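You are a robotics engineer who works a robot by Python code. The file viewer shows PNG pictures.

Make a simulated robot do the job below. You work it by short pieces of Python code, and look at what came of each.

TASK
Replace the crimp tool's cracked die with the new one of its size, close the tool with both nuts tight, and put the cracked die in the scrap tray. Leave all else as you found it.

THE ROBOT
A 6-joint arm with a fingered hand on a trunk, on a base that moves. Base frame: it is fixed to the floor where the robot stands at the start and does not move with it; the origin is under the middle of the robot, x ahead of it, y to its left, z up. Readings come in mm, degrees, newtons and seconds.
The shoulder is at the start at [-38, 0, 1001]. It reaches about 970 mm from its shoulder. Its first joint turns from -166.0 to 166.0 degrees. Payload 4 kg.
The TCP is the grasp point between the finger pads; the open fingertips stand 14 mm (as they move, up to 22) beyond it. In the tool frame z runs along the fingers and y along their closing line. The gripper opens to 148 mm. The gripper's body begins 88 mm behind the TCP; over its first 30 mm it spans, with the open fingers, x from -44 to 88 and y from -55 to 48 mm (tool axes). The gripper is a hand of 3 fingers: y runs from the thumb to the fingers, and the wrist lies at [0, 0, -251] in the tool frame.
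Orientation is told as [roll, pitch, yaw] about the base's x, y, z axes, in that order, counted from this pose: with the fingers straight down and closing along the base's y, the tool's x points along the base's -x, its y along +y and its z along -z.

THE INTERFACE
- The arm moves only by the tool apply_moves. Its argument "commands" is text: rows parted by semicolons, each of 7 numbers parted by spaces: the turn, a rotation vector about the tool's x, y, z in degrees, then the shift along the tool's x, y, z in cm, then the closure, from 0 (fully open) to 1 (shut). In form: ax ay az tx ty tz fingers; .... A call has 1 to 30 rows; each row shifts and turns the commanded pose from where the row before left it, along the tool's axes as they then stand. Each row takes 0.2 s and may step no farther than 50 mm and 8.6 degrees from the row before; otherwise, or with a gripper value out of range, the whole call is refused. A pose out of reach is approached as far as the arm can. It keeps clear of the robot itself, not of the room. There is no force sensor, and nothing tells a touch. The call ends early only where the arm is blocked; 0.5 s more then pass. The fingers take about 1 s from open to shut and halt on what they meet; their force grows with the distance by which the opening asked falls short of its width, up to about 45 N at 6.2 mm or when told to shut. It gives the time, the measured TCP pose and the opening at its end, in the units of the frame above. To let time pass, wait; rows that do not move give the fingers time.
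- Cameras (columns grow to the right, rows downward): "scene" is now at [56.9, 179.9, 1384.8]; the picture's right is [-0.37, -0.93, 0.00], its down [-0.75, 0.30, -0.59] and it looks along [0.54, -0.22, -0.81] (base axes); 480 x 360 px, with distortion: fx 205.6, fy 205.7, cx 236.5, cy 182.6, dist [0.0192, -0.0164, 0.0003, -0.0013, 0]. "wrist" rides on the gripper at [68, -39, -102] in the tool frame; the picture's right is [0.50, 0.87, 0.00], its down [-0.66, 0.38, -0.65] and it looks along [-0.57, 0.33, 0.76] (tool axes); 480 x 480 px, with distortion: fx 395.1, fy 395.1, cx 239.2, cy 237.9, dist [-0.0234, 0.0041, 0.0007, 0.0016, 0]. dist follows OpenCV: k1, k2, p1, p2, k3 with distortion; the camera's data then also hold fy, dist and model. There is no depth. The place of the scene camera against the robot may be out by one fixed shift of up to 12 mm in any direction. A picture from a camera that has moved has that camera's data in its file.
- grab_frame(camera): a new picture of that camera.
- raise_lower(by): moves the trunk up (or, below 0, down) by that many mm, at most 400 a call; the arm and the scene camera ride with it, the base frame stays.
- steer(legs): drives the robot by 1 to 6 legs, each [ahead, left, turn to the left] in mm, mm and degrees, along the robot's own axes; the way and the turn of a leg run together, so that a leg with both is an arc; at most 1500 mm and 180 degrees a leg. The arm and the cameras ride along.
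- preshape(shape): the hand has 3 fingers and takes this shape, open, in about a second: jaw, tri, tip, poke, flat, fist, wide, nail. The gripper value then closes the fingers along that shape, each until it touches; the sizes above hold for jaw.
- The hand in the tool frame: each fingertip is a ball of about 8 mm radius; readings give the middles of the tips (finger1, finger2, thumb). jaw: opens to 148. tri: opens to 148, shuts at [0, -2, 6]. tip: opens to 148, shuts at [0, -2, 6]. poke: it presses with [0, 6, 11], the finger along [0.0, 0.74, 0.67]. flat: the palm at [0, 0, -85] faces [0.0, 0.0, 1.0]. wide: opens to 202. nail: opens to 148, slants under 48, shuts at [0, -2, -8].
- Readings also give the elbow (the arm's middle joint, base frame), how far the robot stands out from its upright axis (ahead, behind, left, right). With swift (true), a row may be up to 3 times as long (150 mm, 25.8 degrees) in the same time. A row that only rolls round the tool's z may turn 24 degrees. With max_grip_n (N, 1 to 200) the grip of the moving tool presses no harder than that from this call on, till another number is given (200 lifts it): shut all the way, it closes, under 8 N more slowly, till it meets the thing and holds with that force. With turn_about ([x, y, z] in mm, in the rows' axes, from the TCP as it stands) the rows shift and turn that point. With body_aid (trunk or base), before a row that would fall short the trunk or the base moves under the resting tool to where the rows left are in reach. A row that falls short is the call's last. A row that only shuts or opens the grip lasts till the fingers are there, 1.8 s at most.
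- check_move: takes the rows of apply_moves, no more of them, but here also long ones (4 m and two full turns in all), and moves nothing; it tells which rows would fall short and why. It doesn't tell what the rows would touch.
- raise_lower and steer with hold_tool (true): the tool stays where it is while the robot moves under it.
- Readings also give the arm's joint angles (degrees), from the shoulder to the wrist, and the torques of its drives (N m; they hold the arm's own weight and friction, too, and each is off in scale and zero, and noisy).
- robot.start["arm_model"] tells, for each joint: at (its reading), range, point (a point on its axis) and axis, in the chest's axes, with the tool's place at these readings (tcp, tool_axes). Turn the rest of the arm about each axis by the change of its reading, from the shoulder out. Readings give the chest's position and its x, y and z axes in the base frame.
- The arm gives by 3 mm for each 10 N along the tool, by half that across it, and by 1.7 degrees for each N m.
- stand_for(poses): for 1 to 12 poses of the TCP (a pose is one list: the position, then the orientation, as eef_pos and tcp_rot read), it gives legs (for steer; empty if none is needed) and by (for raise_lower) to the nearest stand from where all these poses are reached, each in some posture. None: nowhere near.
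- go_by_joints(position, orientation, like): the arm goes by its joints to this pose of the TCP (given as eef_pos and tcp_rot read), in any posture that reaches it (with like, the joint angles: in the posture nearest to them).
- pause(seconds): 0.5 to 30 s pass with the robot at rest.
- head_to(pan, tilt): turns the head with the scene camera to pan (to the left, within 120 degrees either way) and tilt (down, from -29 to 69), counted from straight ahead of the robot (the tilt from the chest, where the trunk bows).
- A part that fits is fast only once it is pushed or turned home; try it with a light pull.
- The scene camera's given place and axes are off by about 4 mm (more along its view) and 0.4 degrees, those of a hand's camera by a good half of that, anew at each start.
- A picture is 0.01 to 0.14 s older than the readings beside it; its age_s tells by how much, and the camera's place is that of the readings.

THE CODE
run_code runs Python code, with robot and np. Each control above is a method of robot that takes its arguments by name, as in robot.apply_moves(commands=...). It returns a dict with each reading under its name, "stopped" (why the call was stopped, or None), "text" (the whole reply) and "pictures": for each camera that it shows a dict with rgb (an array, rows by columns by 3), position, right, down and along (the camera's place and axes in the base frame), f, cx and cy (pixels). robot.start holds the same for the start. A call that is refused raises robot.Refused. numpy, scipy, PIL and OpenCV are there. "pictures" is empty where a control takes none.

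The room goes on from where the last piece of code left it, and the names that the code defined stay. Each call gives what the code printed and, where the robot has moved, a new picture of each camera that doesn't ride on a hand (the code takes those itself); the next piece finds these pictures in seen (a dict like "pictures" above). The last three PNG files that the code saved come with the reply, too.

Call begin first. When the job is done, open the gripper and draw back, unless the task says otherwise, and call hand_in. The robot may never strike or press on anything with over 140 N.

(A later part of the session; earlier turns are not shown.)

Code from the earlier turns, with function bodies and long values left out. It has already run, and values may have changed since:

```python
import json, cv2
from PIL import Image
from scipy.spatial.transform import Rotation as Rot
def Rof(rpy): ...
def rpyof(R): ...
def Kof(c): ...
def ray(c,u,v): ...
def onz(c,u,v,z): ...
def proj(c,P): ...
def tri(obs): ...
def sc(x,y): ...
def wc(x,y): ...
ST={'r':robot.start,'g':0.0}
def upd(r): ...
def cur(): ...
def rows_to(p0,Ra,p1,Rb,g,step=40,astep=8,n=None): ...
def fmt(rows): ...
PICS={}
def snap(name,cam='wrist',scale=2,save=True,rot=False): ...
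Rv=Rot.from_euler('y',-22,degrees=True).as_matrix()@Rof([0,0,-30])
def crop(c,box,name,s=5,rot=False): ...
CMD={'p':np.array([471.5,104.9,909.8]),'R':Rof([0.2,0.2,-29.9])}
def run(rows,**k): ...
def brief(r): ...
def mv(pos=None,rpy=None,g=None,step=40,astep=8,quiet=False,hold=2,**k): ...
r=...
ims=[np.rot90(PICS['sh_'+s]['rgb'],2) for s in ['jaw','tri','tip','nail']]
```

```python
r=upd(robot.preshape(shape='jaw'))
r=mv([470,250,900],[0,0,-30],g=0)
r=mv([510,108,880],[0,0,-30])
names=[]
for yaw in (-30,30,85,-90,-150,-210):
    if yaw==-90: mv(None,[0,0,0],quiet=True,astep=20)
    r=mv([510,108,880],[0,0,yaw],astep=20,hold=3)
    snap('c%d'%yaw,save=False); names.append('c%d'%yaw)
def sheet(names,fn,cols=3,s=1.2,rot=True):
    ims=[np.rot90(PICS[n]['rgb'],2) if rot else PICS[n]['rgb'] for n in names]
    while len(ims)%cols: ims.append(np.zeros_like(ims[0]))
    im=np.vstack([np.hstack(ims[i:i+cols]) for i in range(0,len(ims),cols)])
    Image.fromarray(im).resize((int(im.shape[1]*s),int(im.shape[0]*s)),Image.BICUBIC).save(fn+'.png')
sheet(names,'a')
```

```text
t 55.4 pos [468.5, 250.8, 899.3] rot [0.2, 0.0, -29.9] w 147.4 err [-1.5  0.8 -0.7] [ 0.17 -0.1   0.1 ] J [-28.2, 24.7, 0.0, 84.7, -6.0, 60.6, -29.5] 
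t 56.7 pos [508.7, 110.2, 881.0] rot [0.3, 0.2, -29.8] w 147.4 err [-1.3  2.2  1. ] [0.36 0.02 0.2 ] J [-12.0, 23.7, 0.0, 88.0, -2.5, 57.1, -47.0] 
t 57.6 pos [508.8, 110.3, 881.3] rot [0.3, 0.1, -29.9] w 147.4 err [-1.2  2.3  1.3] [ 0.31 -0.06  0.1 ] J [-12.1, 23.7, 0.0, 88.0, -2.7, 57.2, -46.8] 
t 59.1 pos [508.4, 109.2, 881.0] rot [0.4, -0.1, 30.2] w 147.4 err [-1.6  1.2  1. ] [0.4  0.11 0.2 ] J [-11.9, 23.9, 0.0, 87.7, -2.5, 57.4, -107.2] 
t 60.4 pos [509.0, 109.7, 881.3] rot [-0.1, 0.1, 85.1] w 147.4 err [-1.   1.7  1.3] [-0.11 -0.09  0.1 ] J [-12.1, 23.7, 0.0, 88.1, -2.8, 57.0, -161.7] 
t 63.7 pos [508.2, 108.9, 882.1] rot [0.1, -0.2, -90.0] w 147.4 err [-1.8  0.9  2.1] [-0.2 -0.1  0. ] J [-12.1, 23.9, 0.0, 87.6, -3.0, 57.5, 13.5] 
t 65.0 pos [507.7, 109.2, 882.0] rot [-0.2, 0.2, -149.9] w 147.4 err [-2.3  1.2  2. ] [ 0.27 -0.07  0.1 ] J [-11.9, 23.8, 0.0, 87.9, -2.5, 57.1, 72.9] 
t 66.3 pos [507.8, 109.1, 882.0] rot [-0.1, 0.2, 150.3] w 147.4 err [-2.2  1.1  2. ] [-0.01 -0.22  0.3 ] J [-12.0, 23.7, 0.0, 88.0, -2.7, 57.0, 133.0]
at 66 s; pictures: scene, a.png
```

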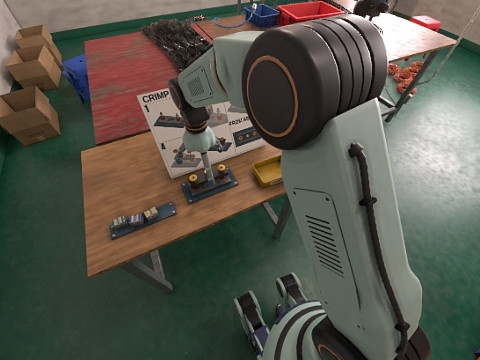

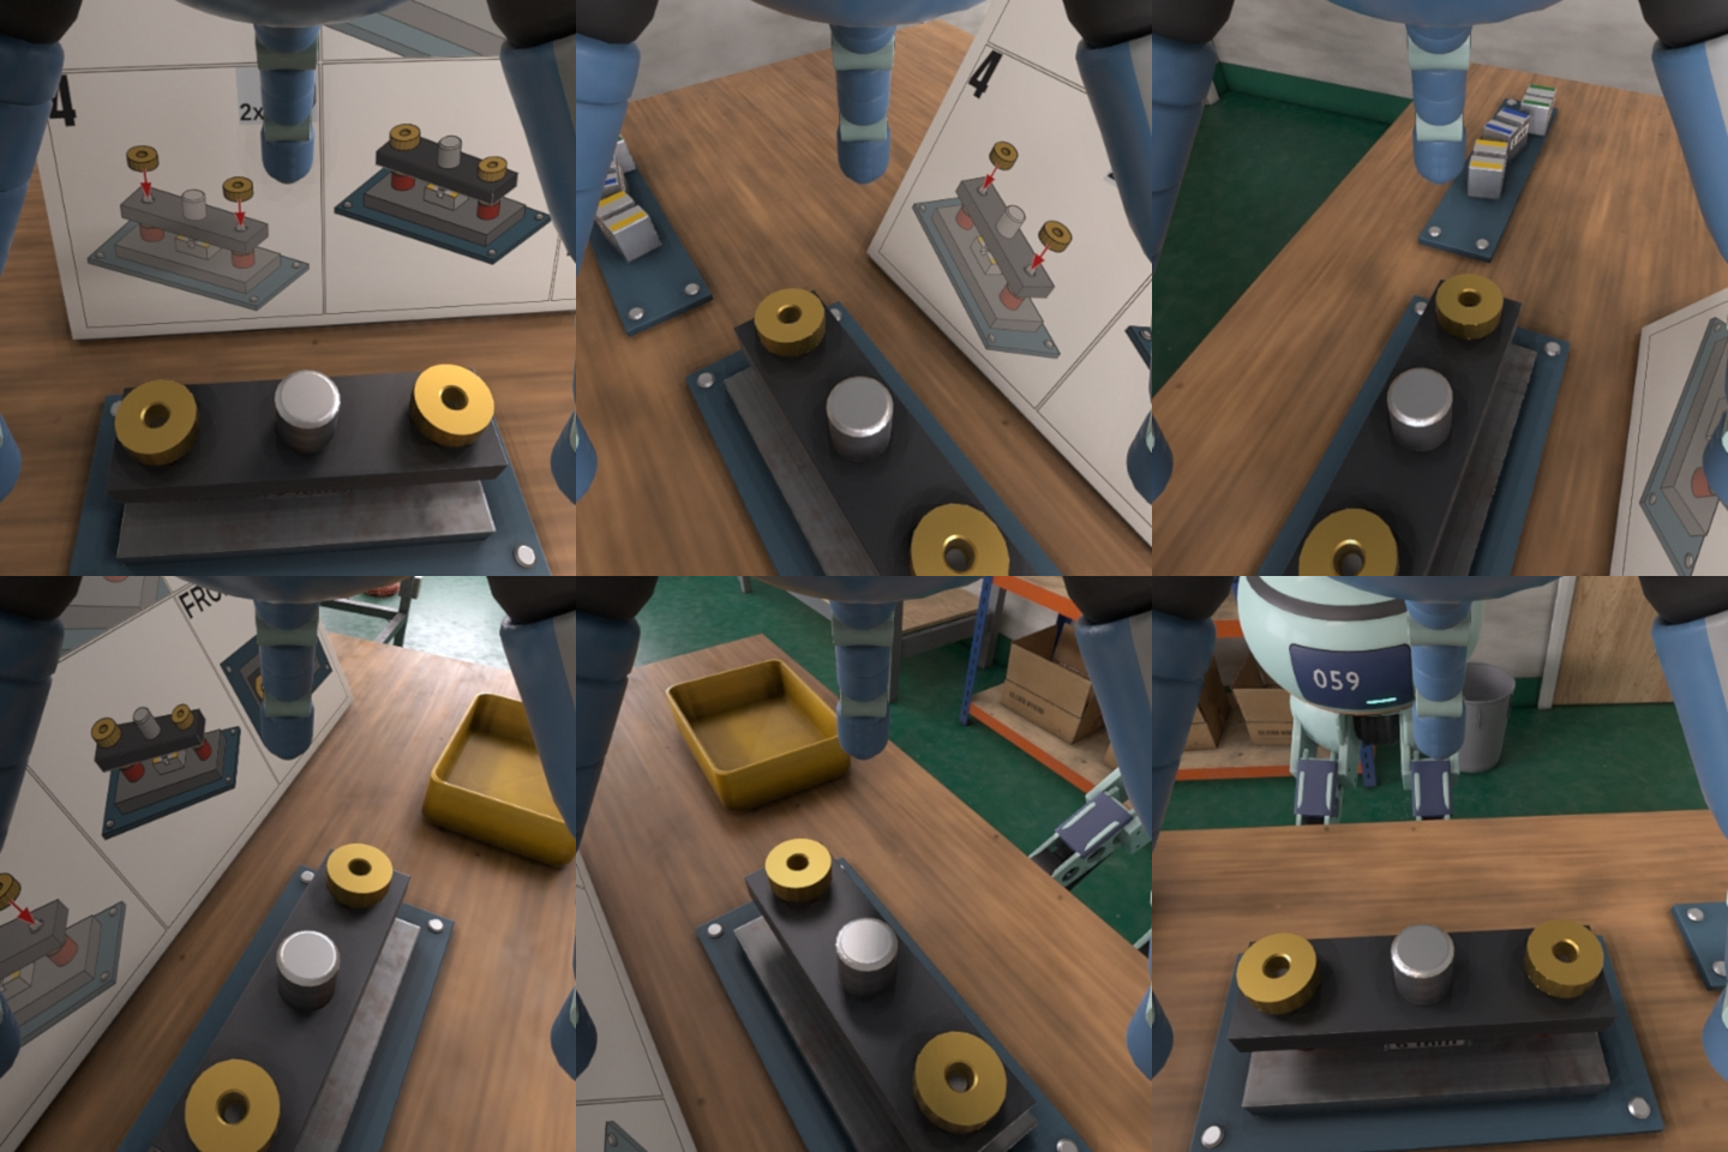

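```python
from scipy.optimize import least_squares
def sh(x,y):
    x=(x%576+.5)/1.2-.5; y=(y%576+.5)/1.2-.5
    return 479-x,479-y
O={'c-30':dict(nL=(156,415),nR=(453,399),kn=(307,399),FR=(525,554)),
'c30':dict(nL=(790,315),kn=(859,405),nR=(959,550),FL=(706,380),k2=(636,313),k3=(692,289)),
'c85':dict(nL=(1469,299),kn=(1419,395),nR=(1350,556),FL=(1419,308),BL=(1552,348),k2=(1435,232),k3=(1483,244)),
'c-90':dict(nR=(359,868),kn=(308,957),nL=(232,1105),BR=(307,876),FR=(436,925)),
'c-150':dict(nR=(798,862),kn=(866,942),nL=(960,1076),BR=(714,930)),
'c-210':dict(nR=(1277,966),kn=(1422,951),nL=(1565,952),BR=(1212,1136),BL=(1639,1108),k2=(1695,915))}
OBS=[(v,k,*sh(*xy)) for v in O for k,xy in O[v].items()]
def r2(x,y): return 479-((x+.5)/2-.5),479-((y+.5)/2-.5)
OBS+=[('t1',k,*r2(*xy)) for k,xy in dict(nL=(299,610),nR=(686,588),kn=(495,586),FL=(204,850),FR=(791,809)).items()]
OBS+=[('r1',k,*r2(*xy)) for k,xy in dict(k2=(940,645),k3=(889,539)).items()]
# camera in tool frame as given
for n in names+['t1','r1']:
    c=PICS[n];p_,R_=c['tcp']
    print(n,R_.T@(c['position']-p_),R_.T@c['right'],R_.T@c['along'])
def corr(c,d,e=np.zeros(6)):
    p_,R_=c['tcp']; c2=dict(c)
    A=np.stack([c['right'],c['down'],c['along']],1)
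    dR=R_@Rot.from_rotvec(d[3:6],degrees=True).as_matrix()@R_.T
    E=Rot.from_rotvec(e[3:6],degrees=True).as_matrix()
    A=E@dR@A
    c2['position']=p_+E@(c['position']-p_+R_@d[:3])+e[:3]
    c2['right'],c2['down'],c2['along']=A.T
    return c2
keys=sorted({o[1] for o in OBS});views=sorted({o[0] for o in OBS})
P0={k:tri([(PICS[v],u,w_) for v,kk,u,w_ in OBS if kk==k]) for k in keys}
for k in keys: print(k,P0[k])
def res(x):
    d=x[:6];P=x[6:6+3*len(keys)].reshape(-1,3);E=x[6+3*len(keys):].reshape(-1,6)
    cs={v:corr(PICS[v],d,E[i]) for i,v in enumerate(views)}
    out=[(proj(cs[v],P[keys.index(k)])[0]-(u,w_))/0.7 for v,k,u,w_ in OBS]
    return np.concatenate(out+[d[:3]/2,d[3:]/0.25,(E/[.4,.4,.4,.1,.1,.1]).ravel()])
s=least_squares(res,np.concatenate([np.zeros(6)]+[P0[k][0] for k in keys]+[np.zeros(6*len(views))]))
print(s.x[:6],s.cost,len(s.fun))
for i,k in enumerate(keys): print(k,s.x[6+3*i:9+3*i])
print(s.x[6+3*len(keys):].reshape(-1,6))
DC=s.x[:6].copy()
```

```text
c-30 [  68.66  -40.47 -100.79] [0.5  0.87 0.  ] [-0.57  0.33  0.76]
c30 [  69.04  -38.49 -101.89] [0.5  0.87 0.  ] [-0.56  0.33  0.76]
c85 [  69.16  -38.51 -101.41] [0.5  0.87 0.  ] [-0.57  0.32  0.76]
c-90 [  67.65  -38.92 -101.4 ] [0.5  0.87 0.  ] [-0.57  0.33  0.76]
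c-150 [  68.96  -38.95 -100.72] [ 0.5   0.87 -0.  ] [-0.57  0.33  0.76]
c-210 [  68.08  -40.08 -101.39] [0.5  0.87 0.  ] [-0.57  0.32  0.76]
t1 [  67.75  -38.51 -101.9 ] [ 0.5   0.87 -0.  ] [-0.57  0.33  0.76]
r1 [  68.03  -39.59 -100.97] [0.5  0.87 0.  ] [-0.57  0.33  0.76]
BL (array([535.88, 193.86, 768.17]), [0.71, 0.71])
BR (array([547.34,  19.98, 772.36]), [0.64, 1.07, 0.61])
FL (array([459.39, 187.11, 770.39]), [0.73, 0.99, 0.56])
FR (array([471.22,  14.3 , 771.57]), [0.34, 0.21, 0.26])
k2 (array([437.66, 253.11, 766.76]), [0.82, 1.48, 1.49, 1.69])
k3 (array([471.68, 255.64, 766.4 ]), [1.02, 0.81, 0.9])
kn (array([503.47, 103.36, 842.49]), [0.68, 1.41, 0.37, 0.43, 1.05, 0.87, 0.62])
nL (array([500.55, 153.66, 836.06]), [0.59, 1.26, 0.77, 0.86, 0.75, 1.24, 0.42])
nR (array([506.68,  53.45, 836.7 ]), [0.88, 1.13, 0.47, 0.17, 1.17, 0.68, 1.1])
[ 2.02 -1.06 -0.03 -0.07 -0.17  0.08] 29.0785084526044 132
BL [536.83 194.18 766.47]
BR [547.81  17.75 767.97]
FL [458.89 188.34 767.25]
FR [470.54  13.27 768.46]
k2 [437.62 253.06 765.91]
k3 [471.53 255.03 766.03]
kn [503.4  103.28 839.59]
nL [500.53 154.66 833.24]
nR [506.66  52.32 833.87]
[[-0.74  0.12 -0.05 -0.01  0.05 -0.05]
 [ 0.15 -0.73 -0.27 -0.04 -0.04 -0.01]
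 [ 0.42  0.39  0.45  0.    0.02 -0.  ]
 [-0.11  0.45 -0.05 -0.   -0.02  0.07]
 [ 0.83 -0.6   0.11 -0.03 -0.05 -0.06]
 [-0.26  0.09  0.47  0.07  0.05  0.  ]
 [-0.08 -0.01 -0.01  0.    0.01 -0.01]
 [-0.2   0.3  -0.64  0.01  0.02  0.04]]
at 66 s; pictures: none, as the robot has not moved
```

```python
def camtool(c,d=None):
    c2=corr(c,DC if d is None else d); p_,R_=c['tcp']; c3=dict(c2)
    c3['position']=np.array([68.4,-39.2,-101.3])+DC[:3]
    for k in ('right','down','along'): c3[k]=R_.T@c2[k]
    return c3
ct=camtool(PICS['sh_jaw'])
def rr(x,y,s): return 479-((x+.5)/s-.5),479-((y+.5)/s-.5)
for nm,rad,tan,pts in (('f1',np.array([.866,.5,0]),np.array([.5,-.866,0]),[(181,481),(44,402)]),('th',np.array([0,-1,0]),np.array([1,0,0]),[(515,456),(687,411)])):
  for (x,y) in pts:
    o,d=ray(ct,*rr(x,y,1.5))
    for off in (8,10):
        t=(off-o@tan)/(d@tan);P=o+t*d;print(nm,off,'rad',P@rad,'z',P[2])
im=np.ascontiguousarray(cv2.resize(PICS['sh_jaw']['rgb'],None,fx=3,fy=3,interpolation=cv2.INTER_CUBIC))
for tip in ([22.5,13,6],[-22.5,13,6],[0,-26,6]):
    uv=proj(ct,tip)[0]; dist=(np.array(tip)-ct['position'])@ct['along']
    cv2.circle(im,tuple(int(round(v*3+1)) for v in uv),int(8*395/dist*3),(255,0,0),1)
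Image.fromarray(np.rot90(im,2)).crop((0,300,1440,1200)).save('a.png')
```

```text
f1 8 rad 41.7743981819614 z -7.643051182880981
f1 10 rad 41.74476458163299 z -10.661728345089244
f1 8 rad 53.39546964785595 z -38.609200065798106
f1 10 rad 52.99138713816486 z -40.630099982560445
th 8 rad 36.11667611317165 z -11.36503707126002
th 10 rad 36.24928398791075 z -14.247617806708874
th 8 rad 55.015642508941355 z -37.59292737178272
th 10 rad 54.54269298254966 z -39.63511859835964
at 66 s; pictures: a.png
```

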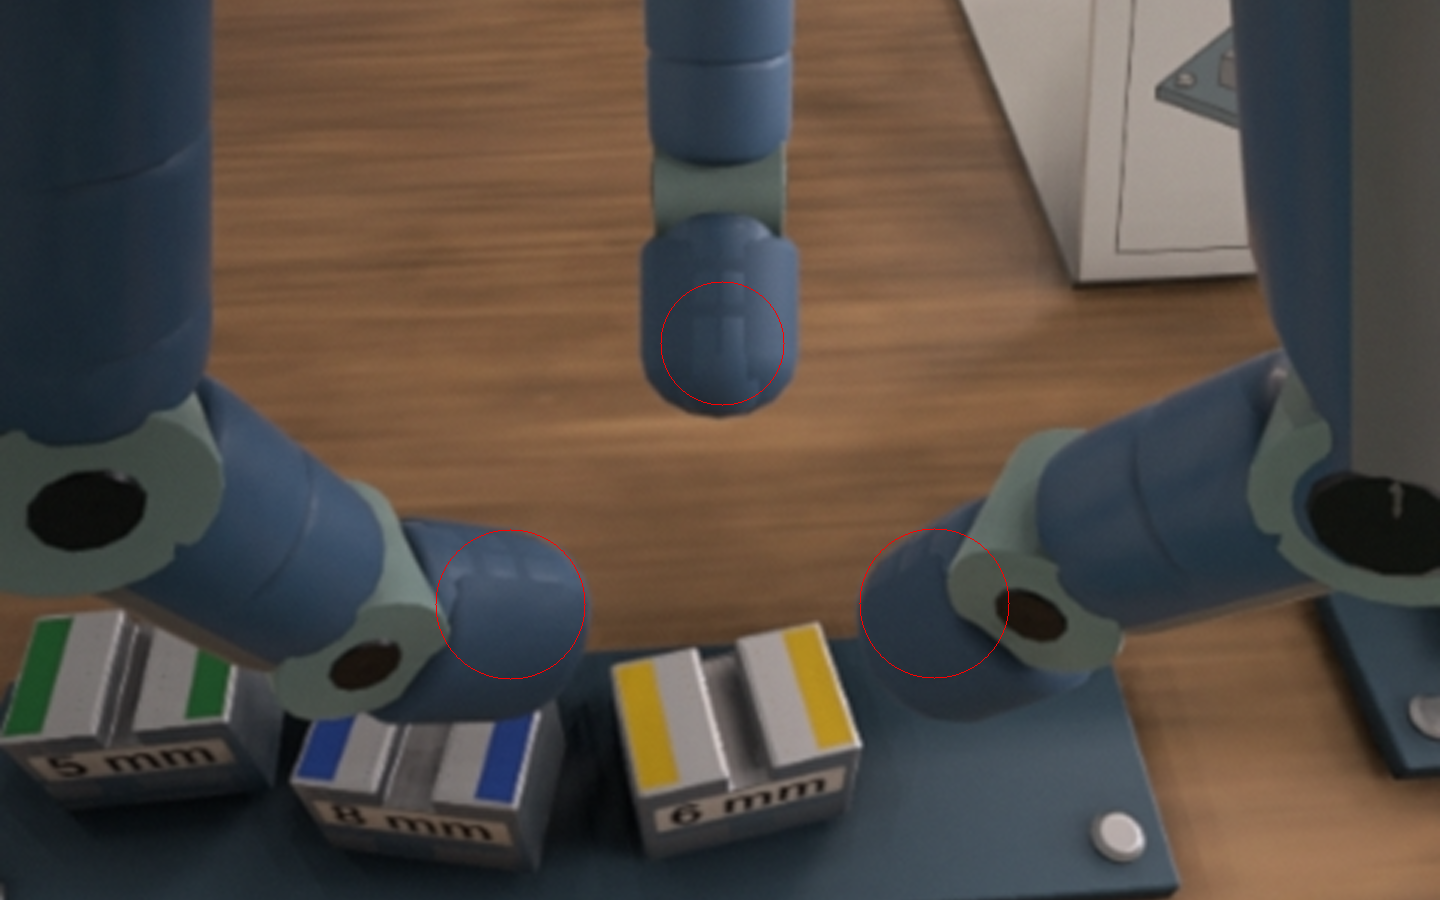

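```python
from scipy.ndimage import map_coordinates, gaussian_filter
EV={v:s.x[6+3*len(keys):].reshape(-1,6)[i] for i,v in enumerate(views)}
def cam(n): return corr(PICS[n],DC,EV.get(n,np.zeros(6)))
def circ(x,y,z,r,n=48,a0=0,a1=360):
    a=np.radians(np.linspace(a0,a1,n)); return np.stack([x+r*np.cos(a),y+r*np.sin(a),np.full(n,z)],1)
def rect(x,y,z,lx,ly,yaw,n=12):
    cs=np.array([[-1,-1],[1,-1],[1,1],[-1,1],[-1,-1]])*[lx/2,ly/2]
    pts=np.vstack([np.linspace(cs[i],cs[i+1],n) for i in range(4)])
    a=np.radians(yaw);Rm=np.array([[np.cos(a),-np.sin(a)],[np.sin(a),np.cos(a)]])
    q=pts@Rm.T+[x,y]; return np.c_[q,np.full(len(q),z)]
def overlay(c,curves,box=None,s=4,rot=True,center=None,half=100):
    im=np.ascontiguousarray(cv2.resize(c['rgb'],None,fx=s,fy=s,interpolation=cv2.INTER_CUBIC))
    cols=[(255,0,0),(0,255,0),(0,255,255),(255,0,255),(255,255,255),(255,128,0)]
    for i,cv in enumerate(curves):
        uv=(proj(c,cv)+.5)*s-.5
        cv2.polylines(im,[np.round(uv*16).astype(np.int32)],False,cols[i%6],1,cv2.LINE_AA,4)
    im=Image.fromarray(im)
    if center is not None:
        u,v=proj(c,center)[0]; hx,hy=(half,half) if np.isscalar(half) else half
        box=(u-hx,v-hy,u+hx,v+hy)
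    if box is not None: im=im.crop(tuple(int(round(b*s)) for b in box[:2])+(int(round(box[0]*s))+int(round((box[2]-box[0])*s)),int(round(box[1]*s))+int(round((box[3]-box[1])*s))))
    return im.rotate(180) if rot else im
def cat(ims,fn,cols=2):
    w_=max(i.width for i in ims);h=max(i.height for i in ims);rows=(len(ims)+cols-1)//cols
    o=Image.new('RGB',(w_*cols,h*rows))
    for k,i in enumerate(ims): o.paste(i,((k%cols)*w_,(k//cols)*h))
    o.save(fn+'.png')
# plate corners by hand
PC={'pFL':[('c-30',107,489),('c30',735,327),('t1',)],'pFR':[('c-30',505,465),('c-90',409,877)],'pBR':[('c-150',746,875),('c-210',1229,1038)],'pBL':[('c-210',1614,1014),('c85',1521,301)],
'bFL':[('c-30',118,558),('c30',724,377)],'bFR':[('c-30',495,534),('c-90',419,926)],'bBR':[('c-150',734,930),('c-210',1243,1107)],'bBL':[('c-210',1609,1083),('c85',1536,353)]}
for k,l in PC.items():
    print(k,tri([(cam(o[0]),*sh(o[1],o[2])) for o in l if len(o)==3]))
cv=[circ(500.53,154.66,833.3,15),circ(506.66,52.32,833.8,15),circ(503.4,103.3,838,11.5),circ(500.53,154.66,821,15),circ(506.66,52.32,821,15),circ(503.4,103.3,821,11.5)]
cat([overlay(cam(n),cv,center=[503.4,103.3,820],half=(190,85)) for n in ('c-30','c-210')],'a',1)
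```

```text
pFL (array([479.97, 169.81, 820.83]), [0.03, 0.03])
pFR (array([488.34,  34.31, 819.83]), [0.16, 0.16])
pBR (array([526.67,  36.03, 819.79]), [0.36, 0.36])
pBL (array([518.77, 172.07, 821.59]), [0.17, 0.17])
bFL (array([467.35, 173.62, 783.83]), [0.66, 0.66])
bFR (array([476.77,  27.1 , 778.91]), [0.83, 0.83])
bBR (array([539.36,  31.62, 779.37]), [0.09, 0.09])
bBL (array([530.21, 179.55, 777.88]), [0.36, 0.36])
at 66 s; pictures: a.png
```

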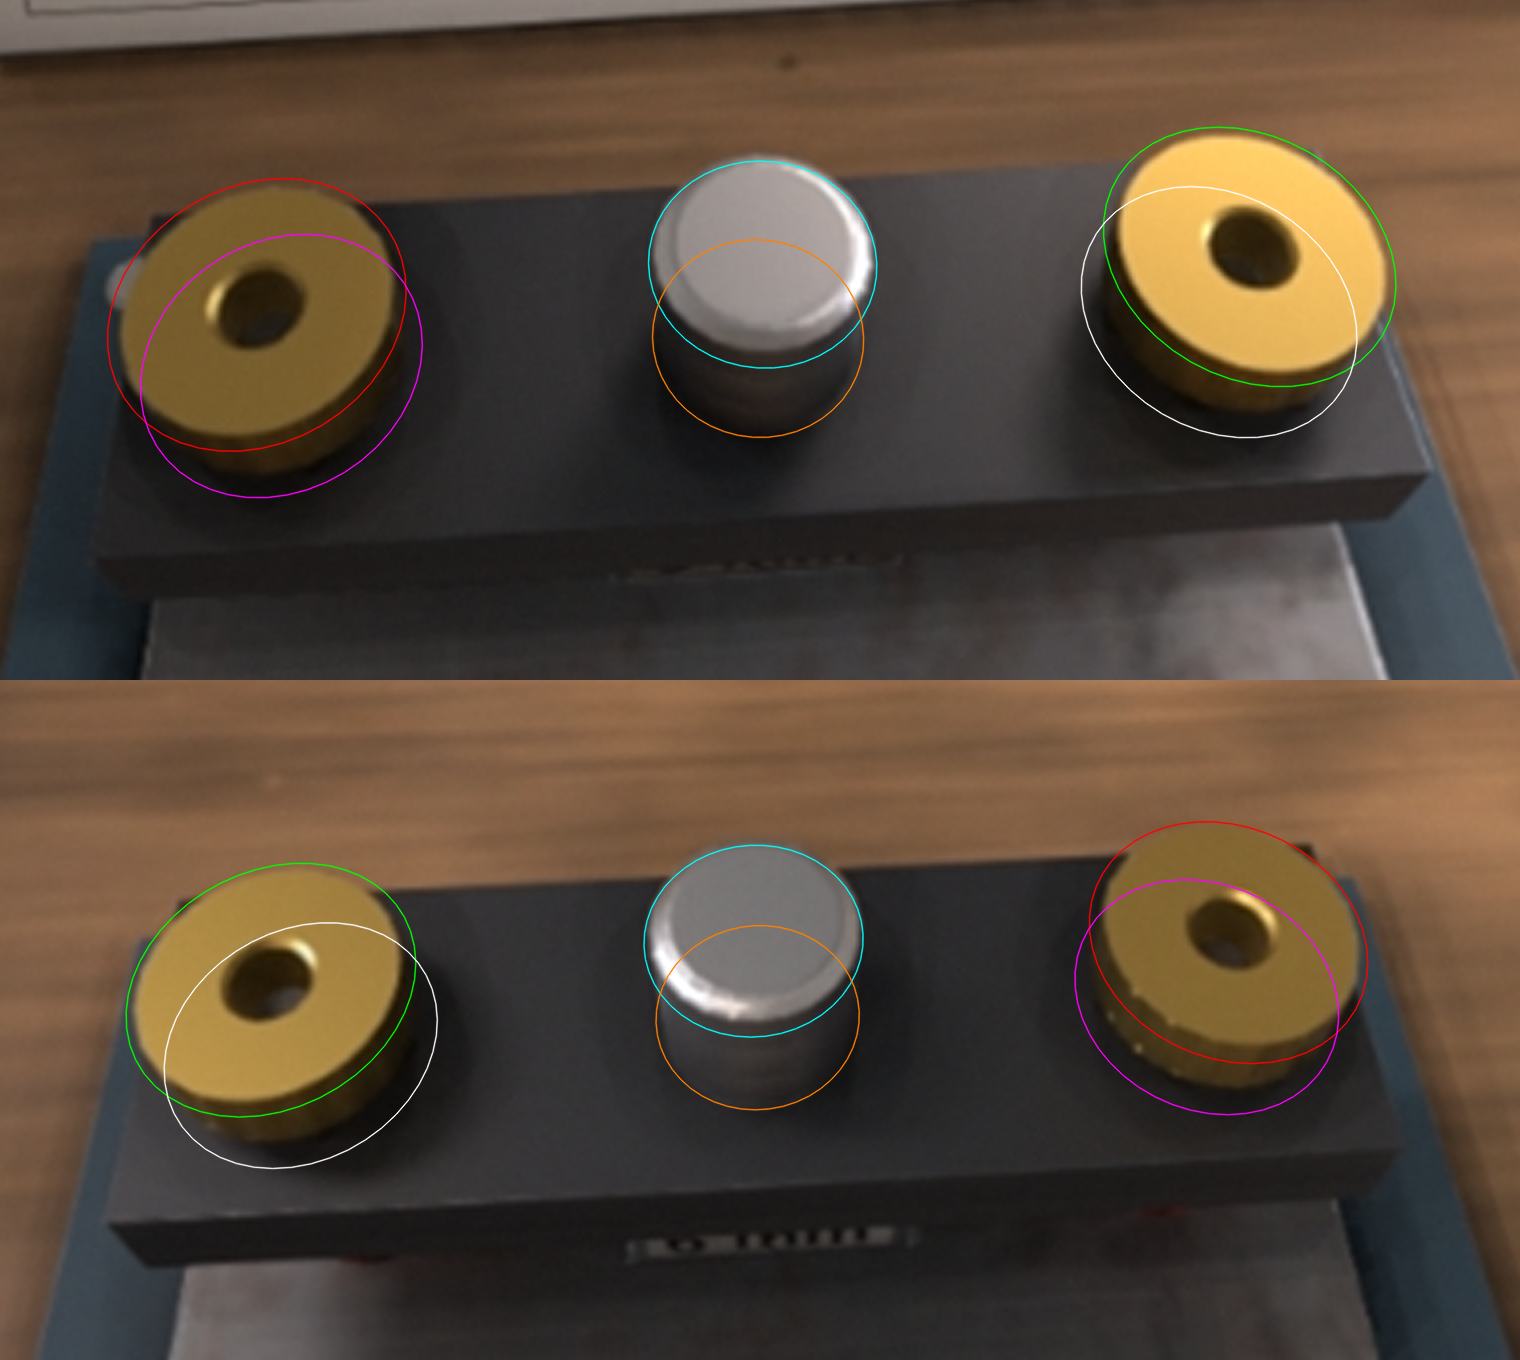

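```python
r=mv([500,104,900],[0,0,-120],astep=20,quiet=True)
r=mv([480,104,900],[0,0,-30],astep=20)
Rv=Rot.from_euler('y',-32,degrees=True).as_matrix()@Rof([0,0,-30])
r=mv([420,104,880],Rv)
r=mv([420,104,830],Rv,hold=3)
c=snap('side1',rot=True,scale=3)
```

```text
Traceback (most recent call last):
  File "code13", line 2, in <module>
    r=mv([500,104,900],[0,0,-120],astep=20,quiet=True)
  File "code7", line 21, in mv
    r=run(rows_to(p0,Ra,pos,Rb,g,step,astep)+[[0,0,0,0,0,0,g]]*hold,**k)
  File "code7", line 6, in run
    r=upd(robot.apply_moves(commands=fmt(part),**k))
          ~~~~~~~~~~~~~~~~~^^^^^^^^^^^^^^^^^^^^^^^^
Refused: row 1 steps farther than a row can; nothing moved
at 66 s; pictures: scene
```

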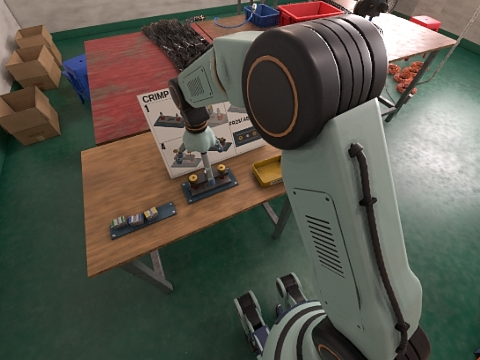

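```python
r=mv([500,104,900],quiet=True)
r=mv(None,[0,0,-120],astep=20,quiet=True)
r=mv(None,[0,0,-30],astep=20)
Rv=Rot.from_euler('y',-32,degrees=True).as_matrix()@Rof([0,0,-30])
r=mv([420,104,880],Rv)
r=mv([420,104,830],Rv,hold=3)
c=snap('side1',rot=True,scale=3)
```

```text
t 70.0 pos [497.8, 105.2, 900.7] rot [0.2, -0.2, -29.7] w 147.4 err [-2.2  1.2  0.7] [ 0.07 -0.27  0.3 ] J [-11.8, 20.9, 0.0, 89.3, -2.6, 58.6, -47.4] 
t 71.6 pos [418.4, 104.3, 879.5] rot [17.5, -27.4, -34.1] w 147.4 err [-1.6  0.3 -0.5] [ 0.06 -0.14  0.22] J [-19.0, 1.2, 0.0, 134.3, -78.7, 12.9, 32.3] 
t 72.6 pos [417.3, 103.2, 830.1] rot [17.4, -27.3, -34.0] w 147.4 err [-2.7 -0.8  0.1] [ 0.05 -0.01  0.27] J [-18.4, 8.6, 0.0, 136.1, -117.6, 14.0, 71.8]
at 73 s; pictures: scene, side1.png
```

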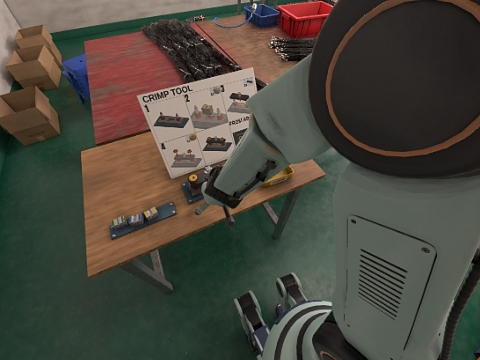

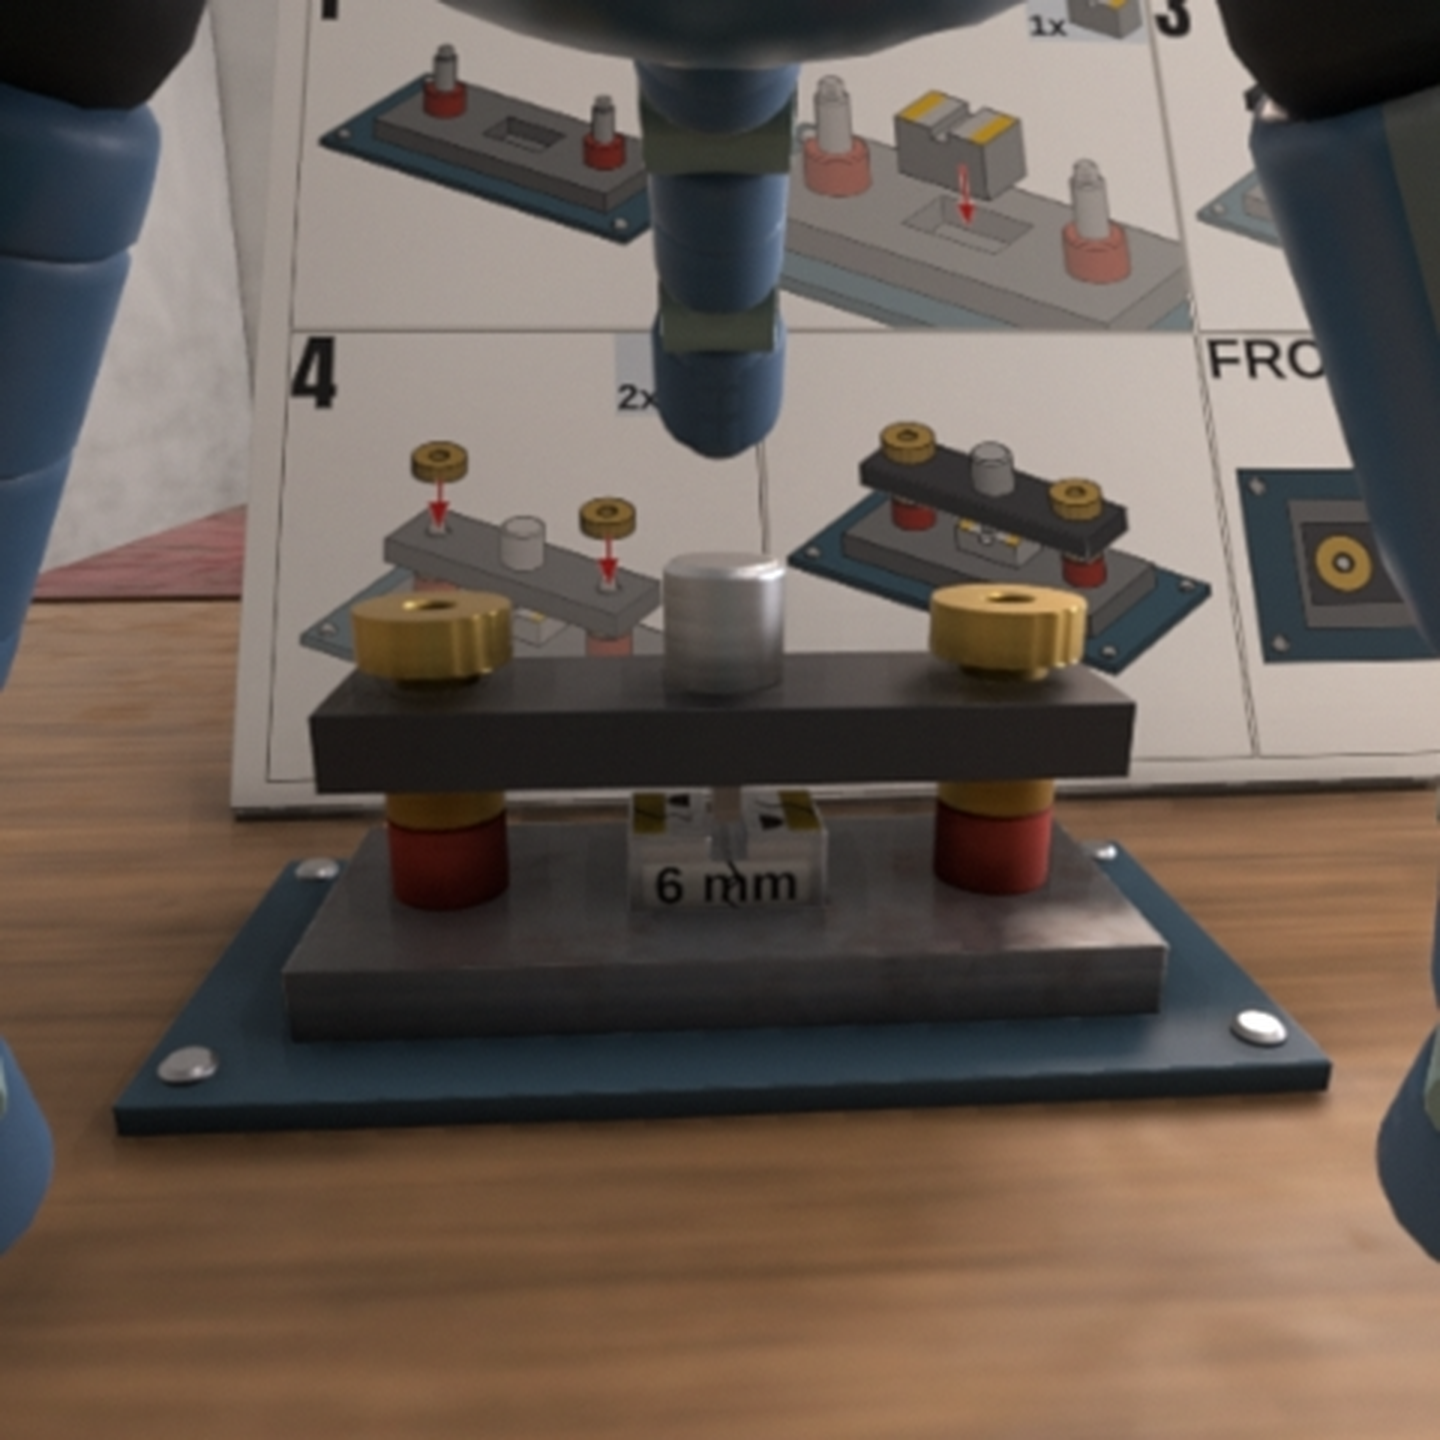

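```python
r=mv([420,104,880],Rv,quiet=True)
r=mv([500,104,900],[0,0,-30])
OBS+=[('side1',k,*rr(*xy,3)) for k,xy in dict(nL=(432,605),nR=(1009,598),kn=(723,562),FL=(188,1062),FR=(1259,1023),BL=(316,866),BR=(1100,850),pFL=(311,718),pFR=(1135,703),bFL=(286,972),bFR=(1167,945)).items()]
for k,l in PC.items():
    OBS+=[(o[0],k,*sh(o[1],o[2])) for o in l if len(o)==3]
def BA(OBS,d0=np.zeros(6)):
    keys=sorted({o[1] for o in OBS});views=sorted({o[0] for o in OBS})
    P0={k:tri([(PICS[v],u,w_) for v,kk,u,w_ in OBS if kk==k]) for k in keys}
    def res(x):
        d=x[:6];P=x[6:6+3*len(keys)].reshape(-1,3);E=x[6+3*len(keys):].reshape(-1,6)
        cs={v:corr(PICS[v],d,E[i]) for i,v in enumerate(views)}
        out=[(proj(cs[v],P[keys.index(k)])[0]-(u,w_))/0.7 for v,k,u,w_ in OBS]
        return np.concatenate(out+[d[:3]/2,d[3:]/0.25,(E/[.4,.4,.4,.1,.1,.1]).ravel()])
    s=least_squares(res,np.concatenate([d0]+[P0[k][0] for k in keys]+[np.zeros(6*len(views))]),loss='soft_l1',f_scale=2)
    cov=np.linalg.inv(s.jac.T@s.jac)
    print('DC',s.x[:6],'sd',np.sqrt(np.diag(cov))[:6],s.cost,len(s.fun))
    PT={k:s.x[6+3*i:9+3*i] for i,k in enumerate(keys)}
    E={v:s.x[6+3*len(keys):].reshape(-1,6)[i] for i,v in enumerate(views)}
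    return s.x[:6],PT,E
DC,PT,EV=BA(OBS)
for k in PT: print(k,PT[k])
print(EV['side1'])
cs=cam('side1')
def onx(c,u,v,x):
    o,d=ray(c,u,v); return o+d*(x-o[0])/d[0]
for nm,(x,y),X in [('nutL front top',(425,621),486.6),('nutL front bot',(425,681),486.6),('nutL left',(352,625),500.5),('nutL right',(513,625),500.5),('knob front base',(723,694),492.4),('knob l',(663,600),503.4),('knob r',(785,600),503.4),('knobtop',(723,561),503.4),('plate bottom',(319,793),480),('base bottom',(294,1040),467.5),('bush bot',(445,831),490),('red bot',(447,909),490),('red l',(391,860),500.5),('red r',(508,860),500.5),('die top fl',(632,842),493),('die top fr',(829,836),494),('die bot',(730,910),493.4),('blue top',(116,1109),451),('blue bot',(118,1136),451)]:
    print(nm,onx(cs,*rr(x,y,3),X))
```

```text
t 75.3 pos [500.0, 105.3, 901.5] rot [0.3, -0.1, -30.0] w 147.4 err [0.  1.3 1.5] [ 0.21 -0.24  0.  ] J [-11.9, 20.9, 0.0, 89.3, -2.5, 58.6, -47.0] 
DC [ 1.8  -1.    1.85 -0.01 -0.03  0.05] sd [0.54 0.51 1.52 0.1  0.12 0.13] 46.986609334435464 192
BL [537.05 194.04 764.62]
BR [547.86  16.67 763.93]
FL [458.69 188.48 765.17]
FR [470.39  12.91 765.43]
bBL [530.24 179.63 775.59]
bBR [539.4   31.03 776.  ]
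bFL [467.43 175.14 777.07]
bFR [476.29  27.6  777.05]
k2 [437.55 252.98 763.41]
k3 [471.42 254.95 763.49]
kn [503.36 103.3  837.48]
nL [500.46 154.75 830.95]
nR [506.64  52.17 831.37]
pBL [518.83 172.06 819.43]
pBR [526.64  35.6  816.86]
pFL [480.34 170.96 816.45]
pFR [488.47  33.62 816.52]
[ 0.22 -0.12 -0.31 -0.05  0.03  0.02]
nutL front top [486.6  152.71 831.11]
nutL front bot [486.6  153.46 820.87]
nutL left [500.5  169.29 827.4 ]
nutL right [500.5  140.74 827.39]
knob front base [492.4  103.59 816.99]
knob l [503.4  114.28 831.29]
knob r [503.4   92.54 831.29]
knobtop [503.4  103.59 838.27]
plate bottom [480.   170.89 803.33]
base bottom [467.5  175.05 764.08]
bush bot [490.   152.86 792.45]
red bot [490.   153.57 777.23]
red l [500.5  166.12 782.25]
red r [500.5  144.05 782.28]
die top fl [493.   120.   789.11]
die top fr [494.    84.41 789.86]
die bot [493.4  102.3  775.42]
blue top [451.   197.19 762.07]
blue bot [451.   197.65 757.15]
at 75 s; pictures: scene
```

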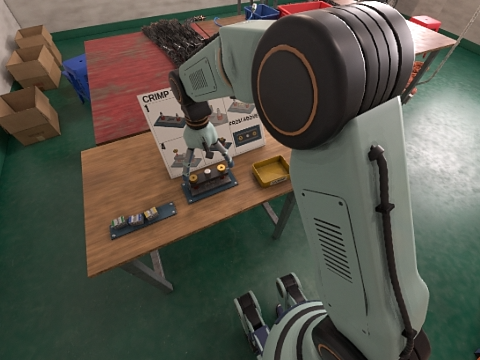

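```python
r=mv([410,104,900],g=0.81)
r=mv([410,104,800],step=25)
r=mv([410,104,776],step=10)
for z in np.arange(775,765.5,-1.0):
    r=mv([410,104,z],quiet=True,hold=2)
    c=robot.grab_frame(camera='wrist')['pictures']['wrist']
    print(z,r['eef_pos'],round(c['position'][2]-101.3,1),r['joint torques'][:4],np.array(r['fingertips'])[:,2],r['width'])
    if r['eef_pos'][2]-z>4.2: break
r=mv([410,104,800],step=10)
```

```text
t 76.8 pos [409.5, 106.0, 902.3] rot [0.3, -0.2, -30.0] w 70.2 err [-0.5  2.   2.3] [ 0.16 -0.32  0.  ] J [-14.4, 9.3, 0.0, 108.5, -3.4, 51.0, -43.7] 
t 78.5 pos [410.3, 104.6, 802.4] rot [0.3, -0.1, -30.1] w 27.3 err [0.3 0.6 2.4] [ 0.21 -0.24 -0.1 ] J [-13.6, 19.2, 0.0, 112.8, -4.2, 36.9, -43.3] 
t 79.6 pos [409.1, 104.0, 778.3] rot [0.3, -0.1, -30.1] w 27.3 err [-0.9 -0.   2.3] [ 0.21 -0.24 -0.1 ] J [-13.4, 21.8, 0.0, 113.5, -4.4, 33.5, -43.1] 
775.0 [409.9, 104.7, 775.9] 776.4 [-0.86, -21.54, 0.71, -6.77] [6.2 5.7 6.7] 27.3
774.0 [409.7, 105.0, 774.5] 775.9 [-0.72, -20.58, 0.28, -5.84] [6.2 5.7 6.7] 27.3
773.0 [409.8, 105.3, 774.3] 775.8 [-1.6, -18.39, 0.68, -5.81] [6.2 5.7 6.7] 28.3
772.0 [409.6, 105.0, 774.1] 774.7 [-0.98, -17.22, 0.6, -5.31] [6.2 5.7 6.7] 28.8
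771.0 [409.5, 104.8, 774.0] 774.7 [-0.14, -15.97, 0.67, -4.23] [6.2 5.7 6.7] 28.1
770.0 [409.7, 104.9, 774.1] 776.3 [-0.34, -14.95, 0.63, -3.5] [6.2 5.7 6.7] 27.7
769.0 [409.4, 104.7, 774.0] 776.3 [-0.68, -12.85, 0.76, -2.3] [6.2 5.7 6.7] 28.0
t 86.9 pos [407.9, 104.1, 800.4] rot [0.2, -0.1, -30.1] w 26.3 err [-2.1  0.1  0.4] [ 0.12 -0.19 -0.1 ] J [-13.7, 19.1, 0.0, 113.3, -4.2, 36.5, -43.2]
at 87 s; pictures: scene
```

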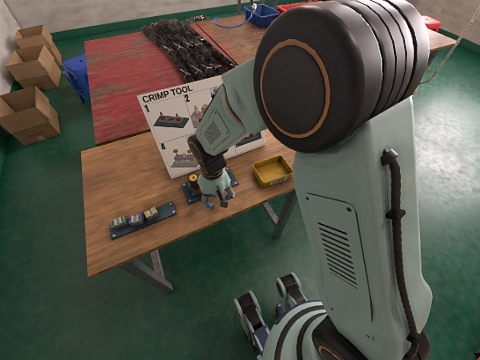

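```python
def BA(OBS,dz=-0.5):
    keys=sorted({o[1] for o in OBS});views=sorted({o[0] for o in OBS})
    P0={k:tri([(PICS[v],u,w_) for v,kk,u,w_ in OBS if kk==k]) for k in keys}
    def res(x):
        d=x[:6];P=x[6:6+3*len(keys)].reshape(-1,3);E=x[6+3*len(keys):].reshape(-1,6)
        cs={v:corr(PICS[v],d,E[i]) for i,v in enumerate(views)}
        out=[(proj(cs[v],P[keys.index(k)])[0]-(u,w_))/0.7 for v,k,u,w_ in OBS]
        return np.concatenate(out+[(d[:3]-[0,0,dz])/[2,2,.4],d[3:]/0.25,(E/[.4,.4,.4,.1,.1,.1]).ravel()])
    s=least_squares(res,np.concatenate([np.zeros(6)]+[P0[k][0] for k in keys]+[np.zeros(6*len(views))]),loss='soft_l1',f_scale=2)
    print('DC',s.x[:6],s.cost,len(s.fun))
    return s.x[:6],{k:s.x[6+3*i:9+3*i] for i,k in enumerate(keys)},{v:s.x[6+3*len(keys):].reshape(-1,6)[i] for i,v in enumerate(views)}
DC,PT,EV=BA(OBS)
for k in ('nL','nR','kn','pFL','pFR','bFL','bFR'): print(k,PT[k])
r=mv([410,104,880],g=0.72)
r=mv([506.6,52.2,880],[0,0,3.5])
r=mv([506.6,52.2,856],step=10,hold=3)
c=snap('h1',save=False)
cat([overlay(cam('h1'),[circ(*PT['nR'],14),circ(*PT['nR'],4.5),circ(*PT['kn'],9)],s=3)],'a',1)
```

```text
DC [ 2.04 -1.21 -0.35 -0.01 -0.01  0.02] 48.15997264122447 192
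nL [500.39 154.95 832.43]
nR [506.65  51.91 832.85]
kn [503.33 103.27 839.01]
pFL [480.21 171.31 817.78]
pFR [488.43  33.2  817.86]
bFL [467.22 175.52 778.16]
bFR [476.18  27.12 778.15]
t 88.0 pos [408.7, 103.9, 880.6] rot [0.2, -0.1, -30.1] w 38.6 err [-1.3 -0.1  0.6] [ 0.12 -0.19 -0.1 ] J [-14.2, 10.9, 0.0, 110.0, -3.5, 47.9, -43.7] 
t 89.6 pos [506.9, 52.0, 880.1] rot [0.1, -0.2, 3.6] w 38.6 err [ 0.3 -0.2  0.1] [ 0.11 -0.19  0.1 ] J [-5.8, 22.3, 0.0, 90.3, -1.3, 56.0, -87.2] 
t 90.9 pos [506.3, 53.5, 856.8] rot [0.0, -0.3, 3.5] w 38.6 err [-0.3  1.3  0.8] [ 0.02 -0.3  -0.  ] J [-6.0, 23.9, 0.0, 91.7, -1.4, 52.9, -86.8]
at 91 s; pictures: scene, a.png
```

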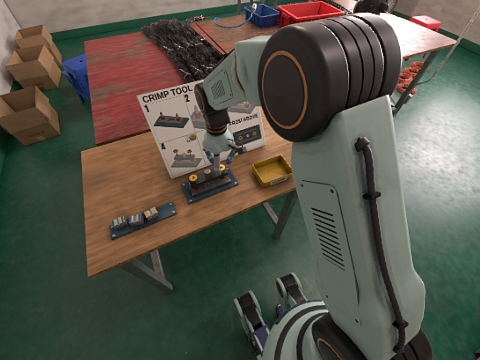

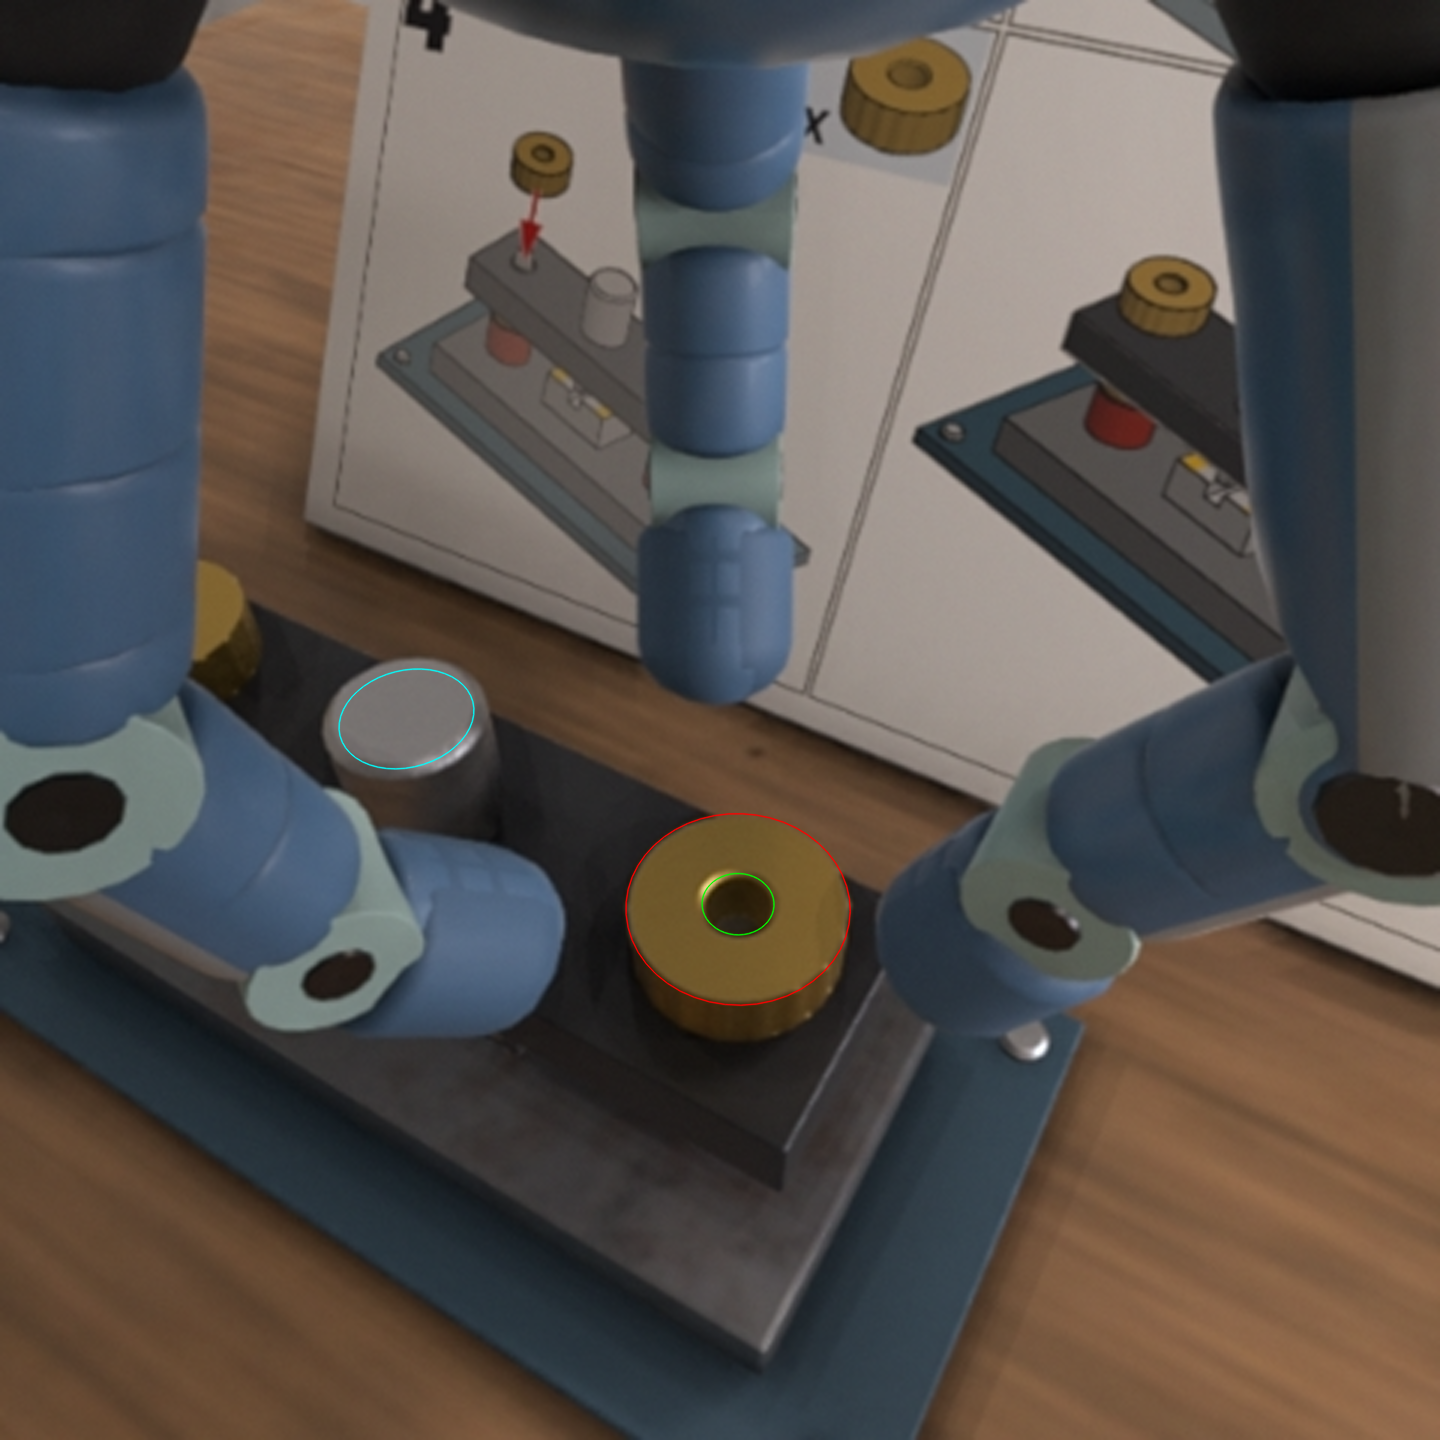

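```python
CT=np.array([68.4,-39.2,-101.3])
def campose(c):
    # tool pose implied by the picture's camera data
    A=np.stack([c['right'],c['down'],c['along']],1)
    Rm=A@ACT.T
    return c['position']-Rm@CT,Rm
ACT=Rot.from_matrix([PICS[n]['tcp'][1].T@np.stack([PICS[n][k] for k in ('right','down','along')],1) for n in PICS]).mean().as_matrix()
def meas():
    c=robot.grab_frame(camera='wrist')['pictures']['wrist']
    return (campose(c)[0]+cur()[0])/2
def servo(pos,tol=0.6,it=5,axes=(1,1,1),gain=0.9,lim=4,quiet=False,**k):
    pos=np.array(pos,float);ax=np.array(axes,float)
    for i in range(it+1):
        m=meas();e=(pos-m)*ax
        if np.abs(e).max()<tol or i==it: break
        t=CMD['p']+gain*e
        t=np.where(ax>0,np.clip(t,pos-lim,pos+lim),t)
        mv(t,quiet=True,hold=2,**k)
    if not quiet: print('servo',i,'meas',m,'cmd',CMD['p'])
    return m
def edgefit(c,curves_fn,x0,search=(5,3,2),prior=None,mask=None,thr=3.0,sig=0.8):
    img=np.stack([gaussian_filter(c['rgb'][...,k].astype(float),sig) for k in range(3)])
    x=np.array(x0,float)
    for sr in search:
        cvs=curves_fn(x);T=[];N=[];ok=[]
        for cv in cvs:
            uv=proj(c,cv);t=np.gradient(uv,axis=0);t/=np.linalg.norm(t,axis=1,keepdims=True)+1e-9;n=np.c_[-t[:,1],t[:,0]]
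            ds=np.arange(-sr-.5,sr+.51,.25)
            Q=uv[:,None]+ds[None,:,None]*n[:,None]
            pr=np.stack([sum(map_coordinates(img[k],[Q[...,1]+o*t[:,1:2],Q[...,0]+o*t[:,0:1]],order=1,mode='nearest') for o in (-1,0,1))/3 for k in range(3)],-1)
            g=np.linalg.norm(pr[:,4:]-pr[:,:-4],axis=-1);dd=ds[2:-2]
            j=g.argmax(1);good=(g.max(1)>thr)&(j>0)&(j<len(dd)-1)&(uv>3).all(1)&(uv<476).all(1)
            if mask is not None: good&=mask(uv)
            T.append(uv+dd[j][:,None]*n);N.append(n);ok.append(good)
        T=np.vstack(T);N=np.vstack(N);ok=np.concatenate(ok)
        def f(y):
            e=((proj(c,np.vstack(curves_fn(y)))-T)*N).sum(1)[ok]
            return e if prior is None else np.r_[e,(y-x0)/np.array(prior)]
        s_=least_squares(f,x,loss='cauchy',f_scale=0.5);x=s_.x
    e=f(x)[:ok.sum()]
    return x,(int(ok.sum()),len(ok),round(float(np.median(np.abs(e))),2))
for n in ['h1']+names+['t1']:
    for k in ('nR','nL'):
        if n=='h1' and k=='nL': continue
        x,q=edgefit(cam(n),lambda x:[circ(x[0],x[1],PT[k][2],x[2],72)],[PT[k][0],PT[k][1],14],search=(3,2))
        print(n,k,x,q)
r=mv([506.6,51.9,845],step=5,g=0.74)
servo([506.6,51.9,845])
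r=mv(CMD['p']-[0,0,8.5],step=3)
servo([506.6,51.9,836.2])
c=snap('h2',save=False);print(ST['r']['joint torques'],ST['r']['fingertips'])
cat([overlay(cam('h2'),[circ(*PT['nR'],14),circ(*PT['nR'],4.5),circ(*PT['kn'],9)],s=3)],'a',1)
```

```text
h1 nR [506.69  51.89  13.73] (71, 72, 0.21)
c-30 nR [507.01  51.57  13.72] (72, 72, 0.03)
c-30 nL [500.69 155.19  13.77] (71, 72, 0.22)
c30 nR [506.34  51.23  13.84] (44, 72, 0.22)
c30 nL [500.05 155.27  13.81] (72, 72, 0.08)
c85 nR [506.65  51.14  13.91] (40, 72, 0.14)
c85 nL [500.13 155.37  13.83] (72, 72, 0.21)
c-90 nR [506.61  51.45  13.74] (72, 72, 0.02)
c-90 nL [500.3  155.15  13.87] (56, 72, 0.03)
c-150 nR [506.88  51.66  13.73] (72, 72, 0.01)
c-150 nL [500.17 154.93  13.79] (72, 72, 0.01)
c-210 nR [506.18  51.28  13.79] (72, 72, 0.08)
c-210 nL [499.56 155.38  13.78] (71, 72, 0.21)
t1 nR [506.98  51.41  13.81] (72, 72, 0.03)
t1 nL [500.54 155.23  13.79] (72, 72, 0.05)
t 92.0 pos [505.7, 52.5, 846.7] rot [0.0, -0.3, 3.5] w 38.9 err [-0.9  0.6  1.7] [ 0.02 -0.3  -0.  ] J [-5.8, 24.7, 0.0, 92.3, -1.4, 51.5, -87.0] 
servo 3 meas [506.4   52.28 844.73] cmd [508.03  52.16 843.86]
t 95.3 pos [507.8, 52.3, 835.7] rot [0.0, -0.3, 3.5] w 38.9 err [-0.23  0.14  0.34] [ 0.02 -0.3  -0.  ] J [-5.8, 25.7, 0.0, 92.5, -1.4, 50.3, -87.0] 
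servo 5 meas [506.82  51.05 836.48] cmd [508.25  51.77 833.99]
[-0.32, -24.18, 0.84, -8.31, 0.3, 0.11, -0.13] [[23.3, 12.6, 5.5], [-23.2, 13.3, 5.8], [0.2, -27.0, 5.7]]
at 99 s; pictures: scene, a.png
```

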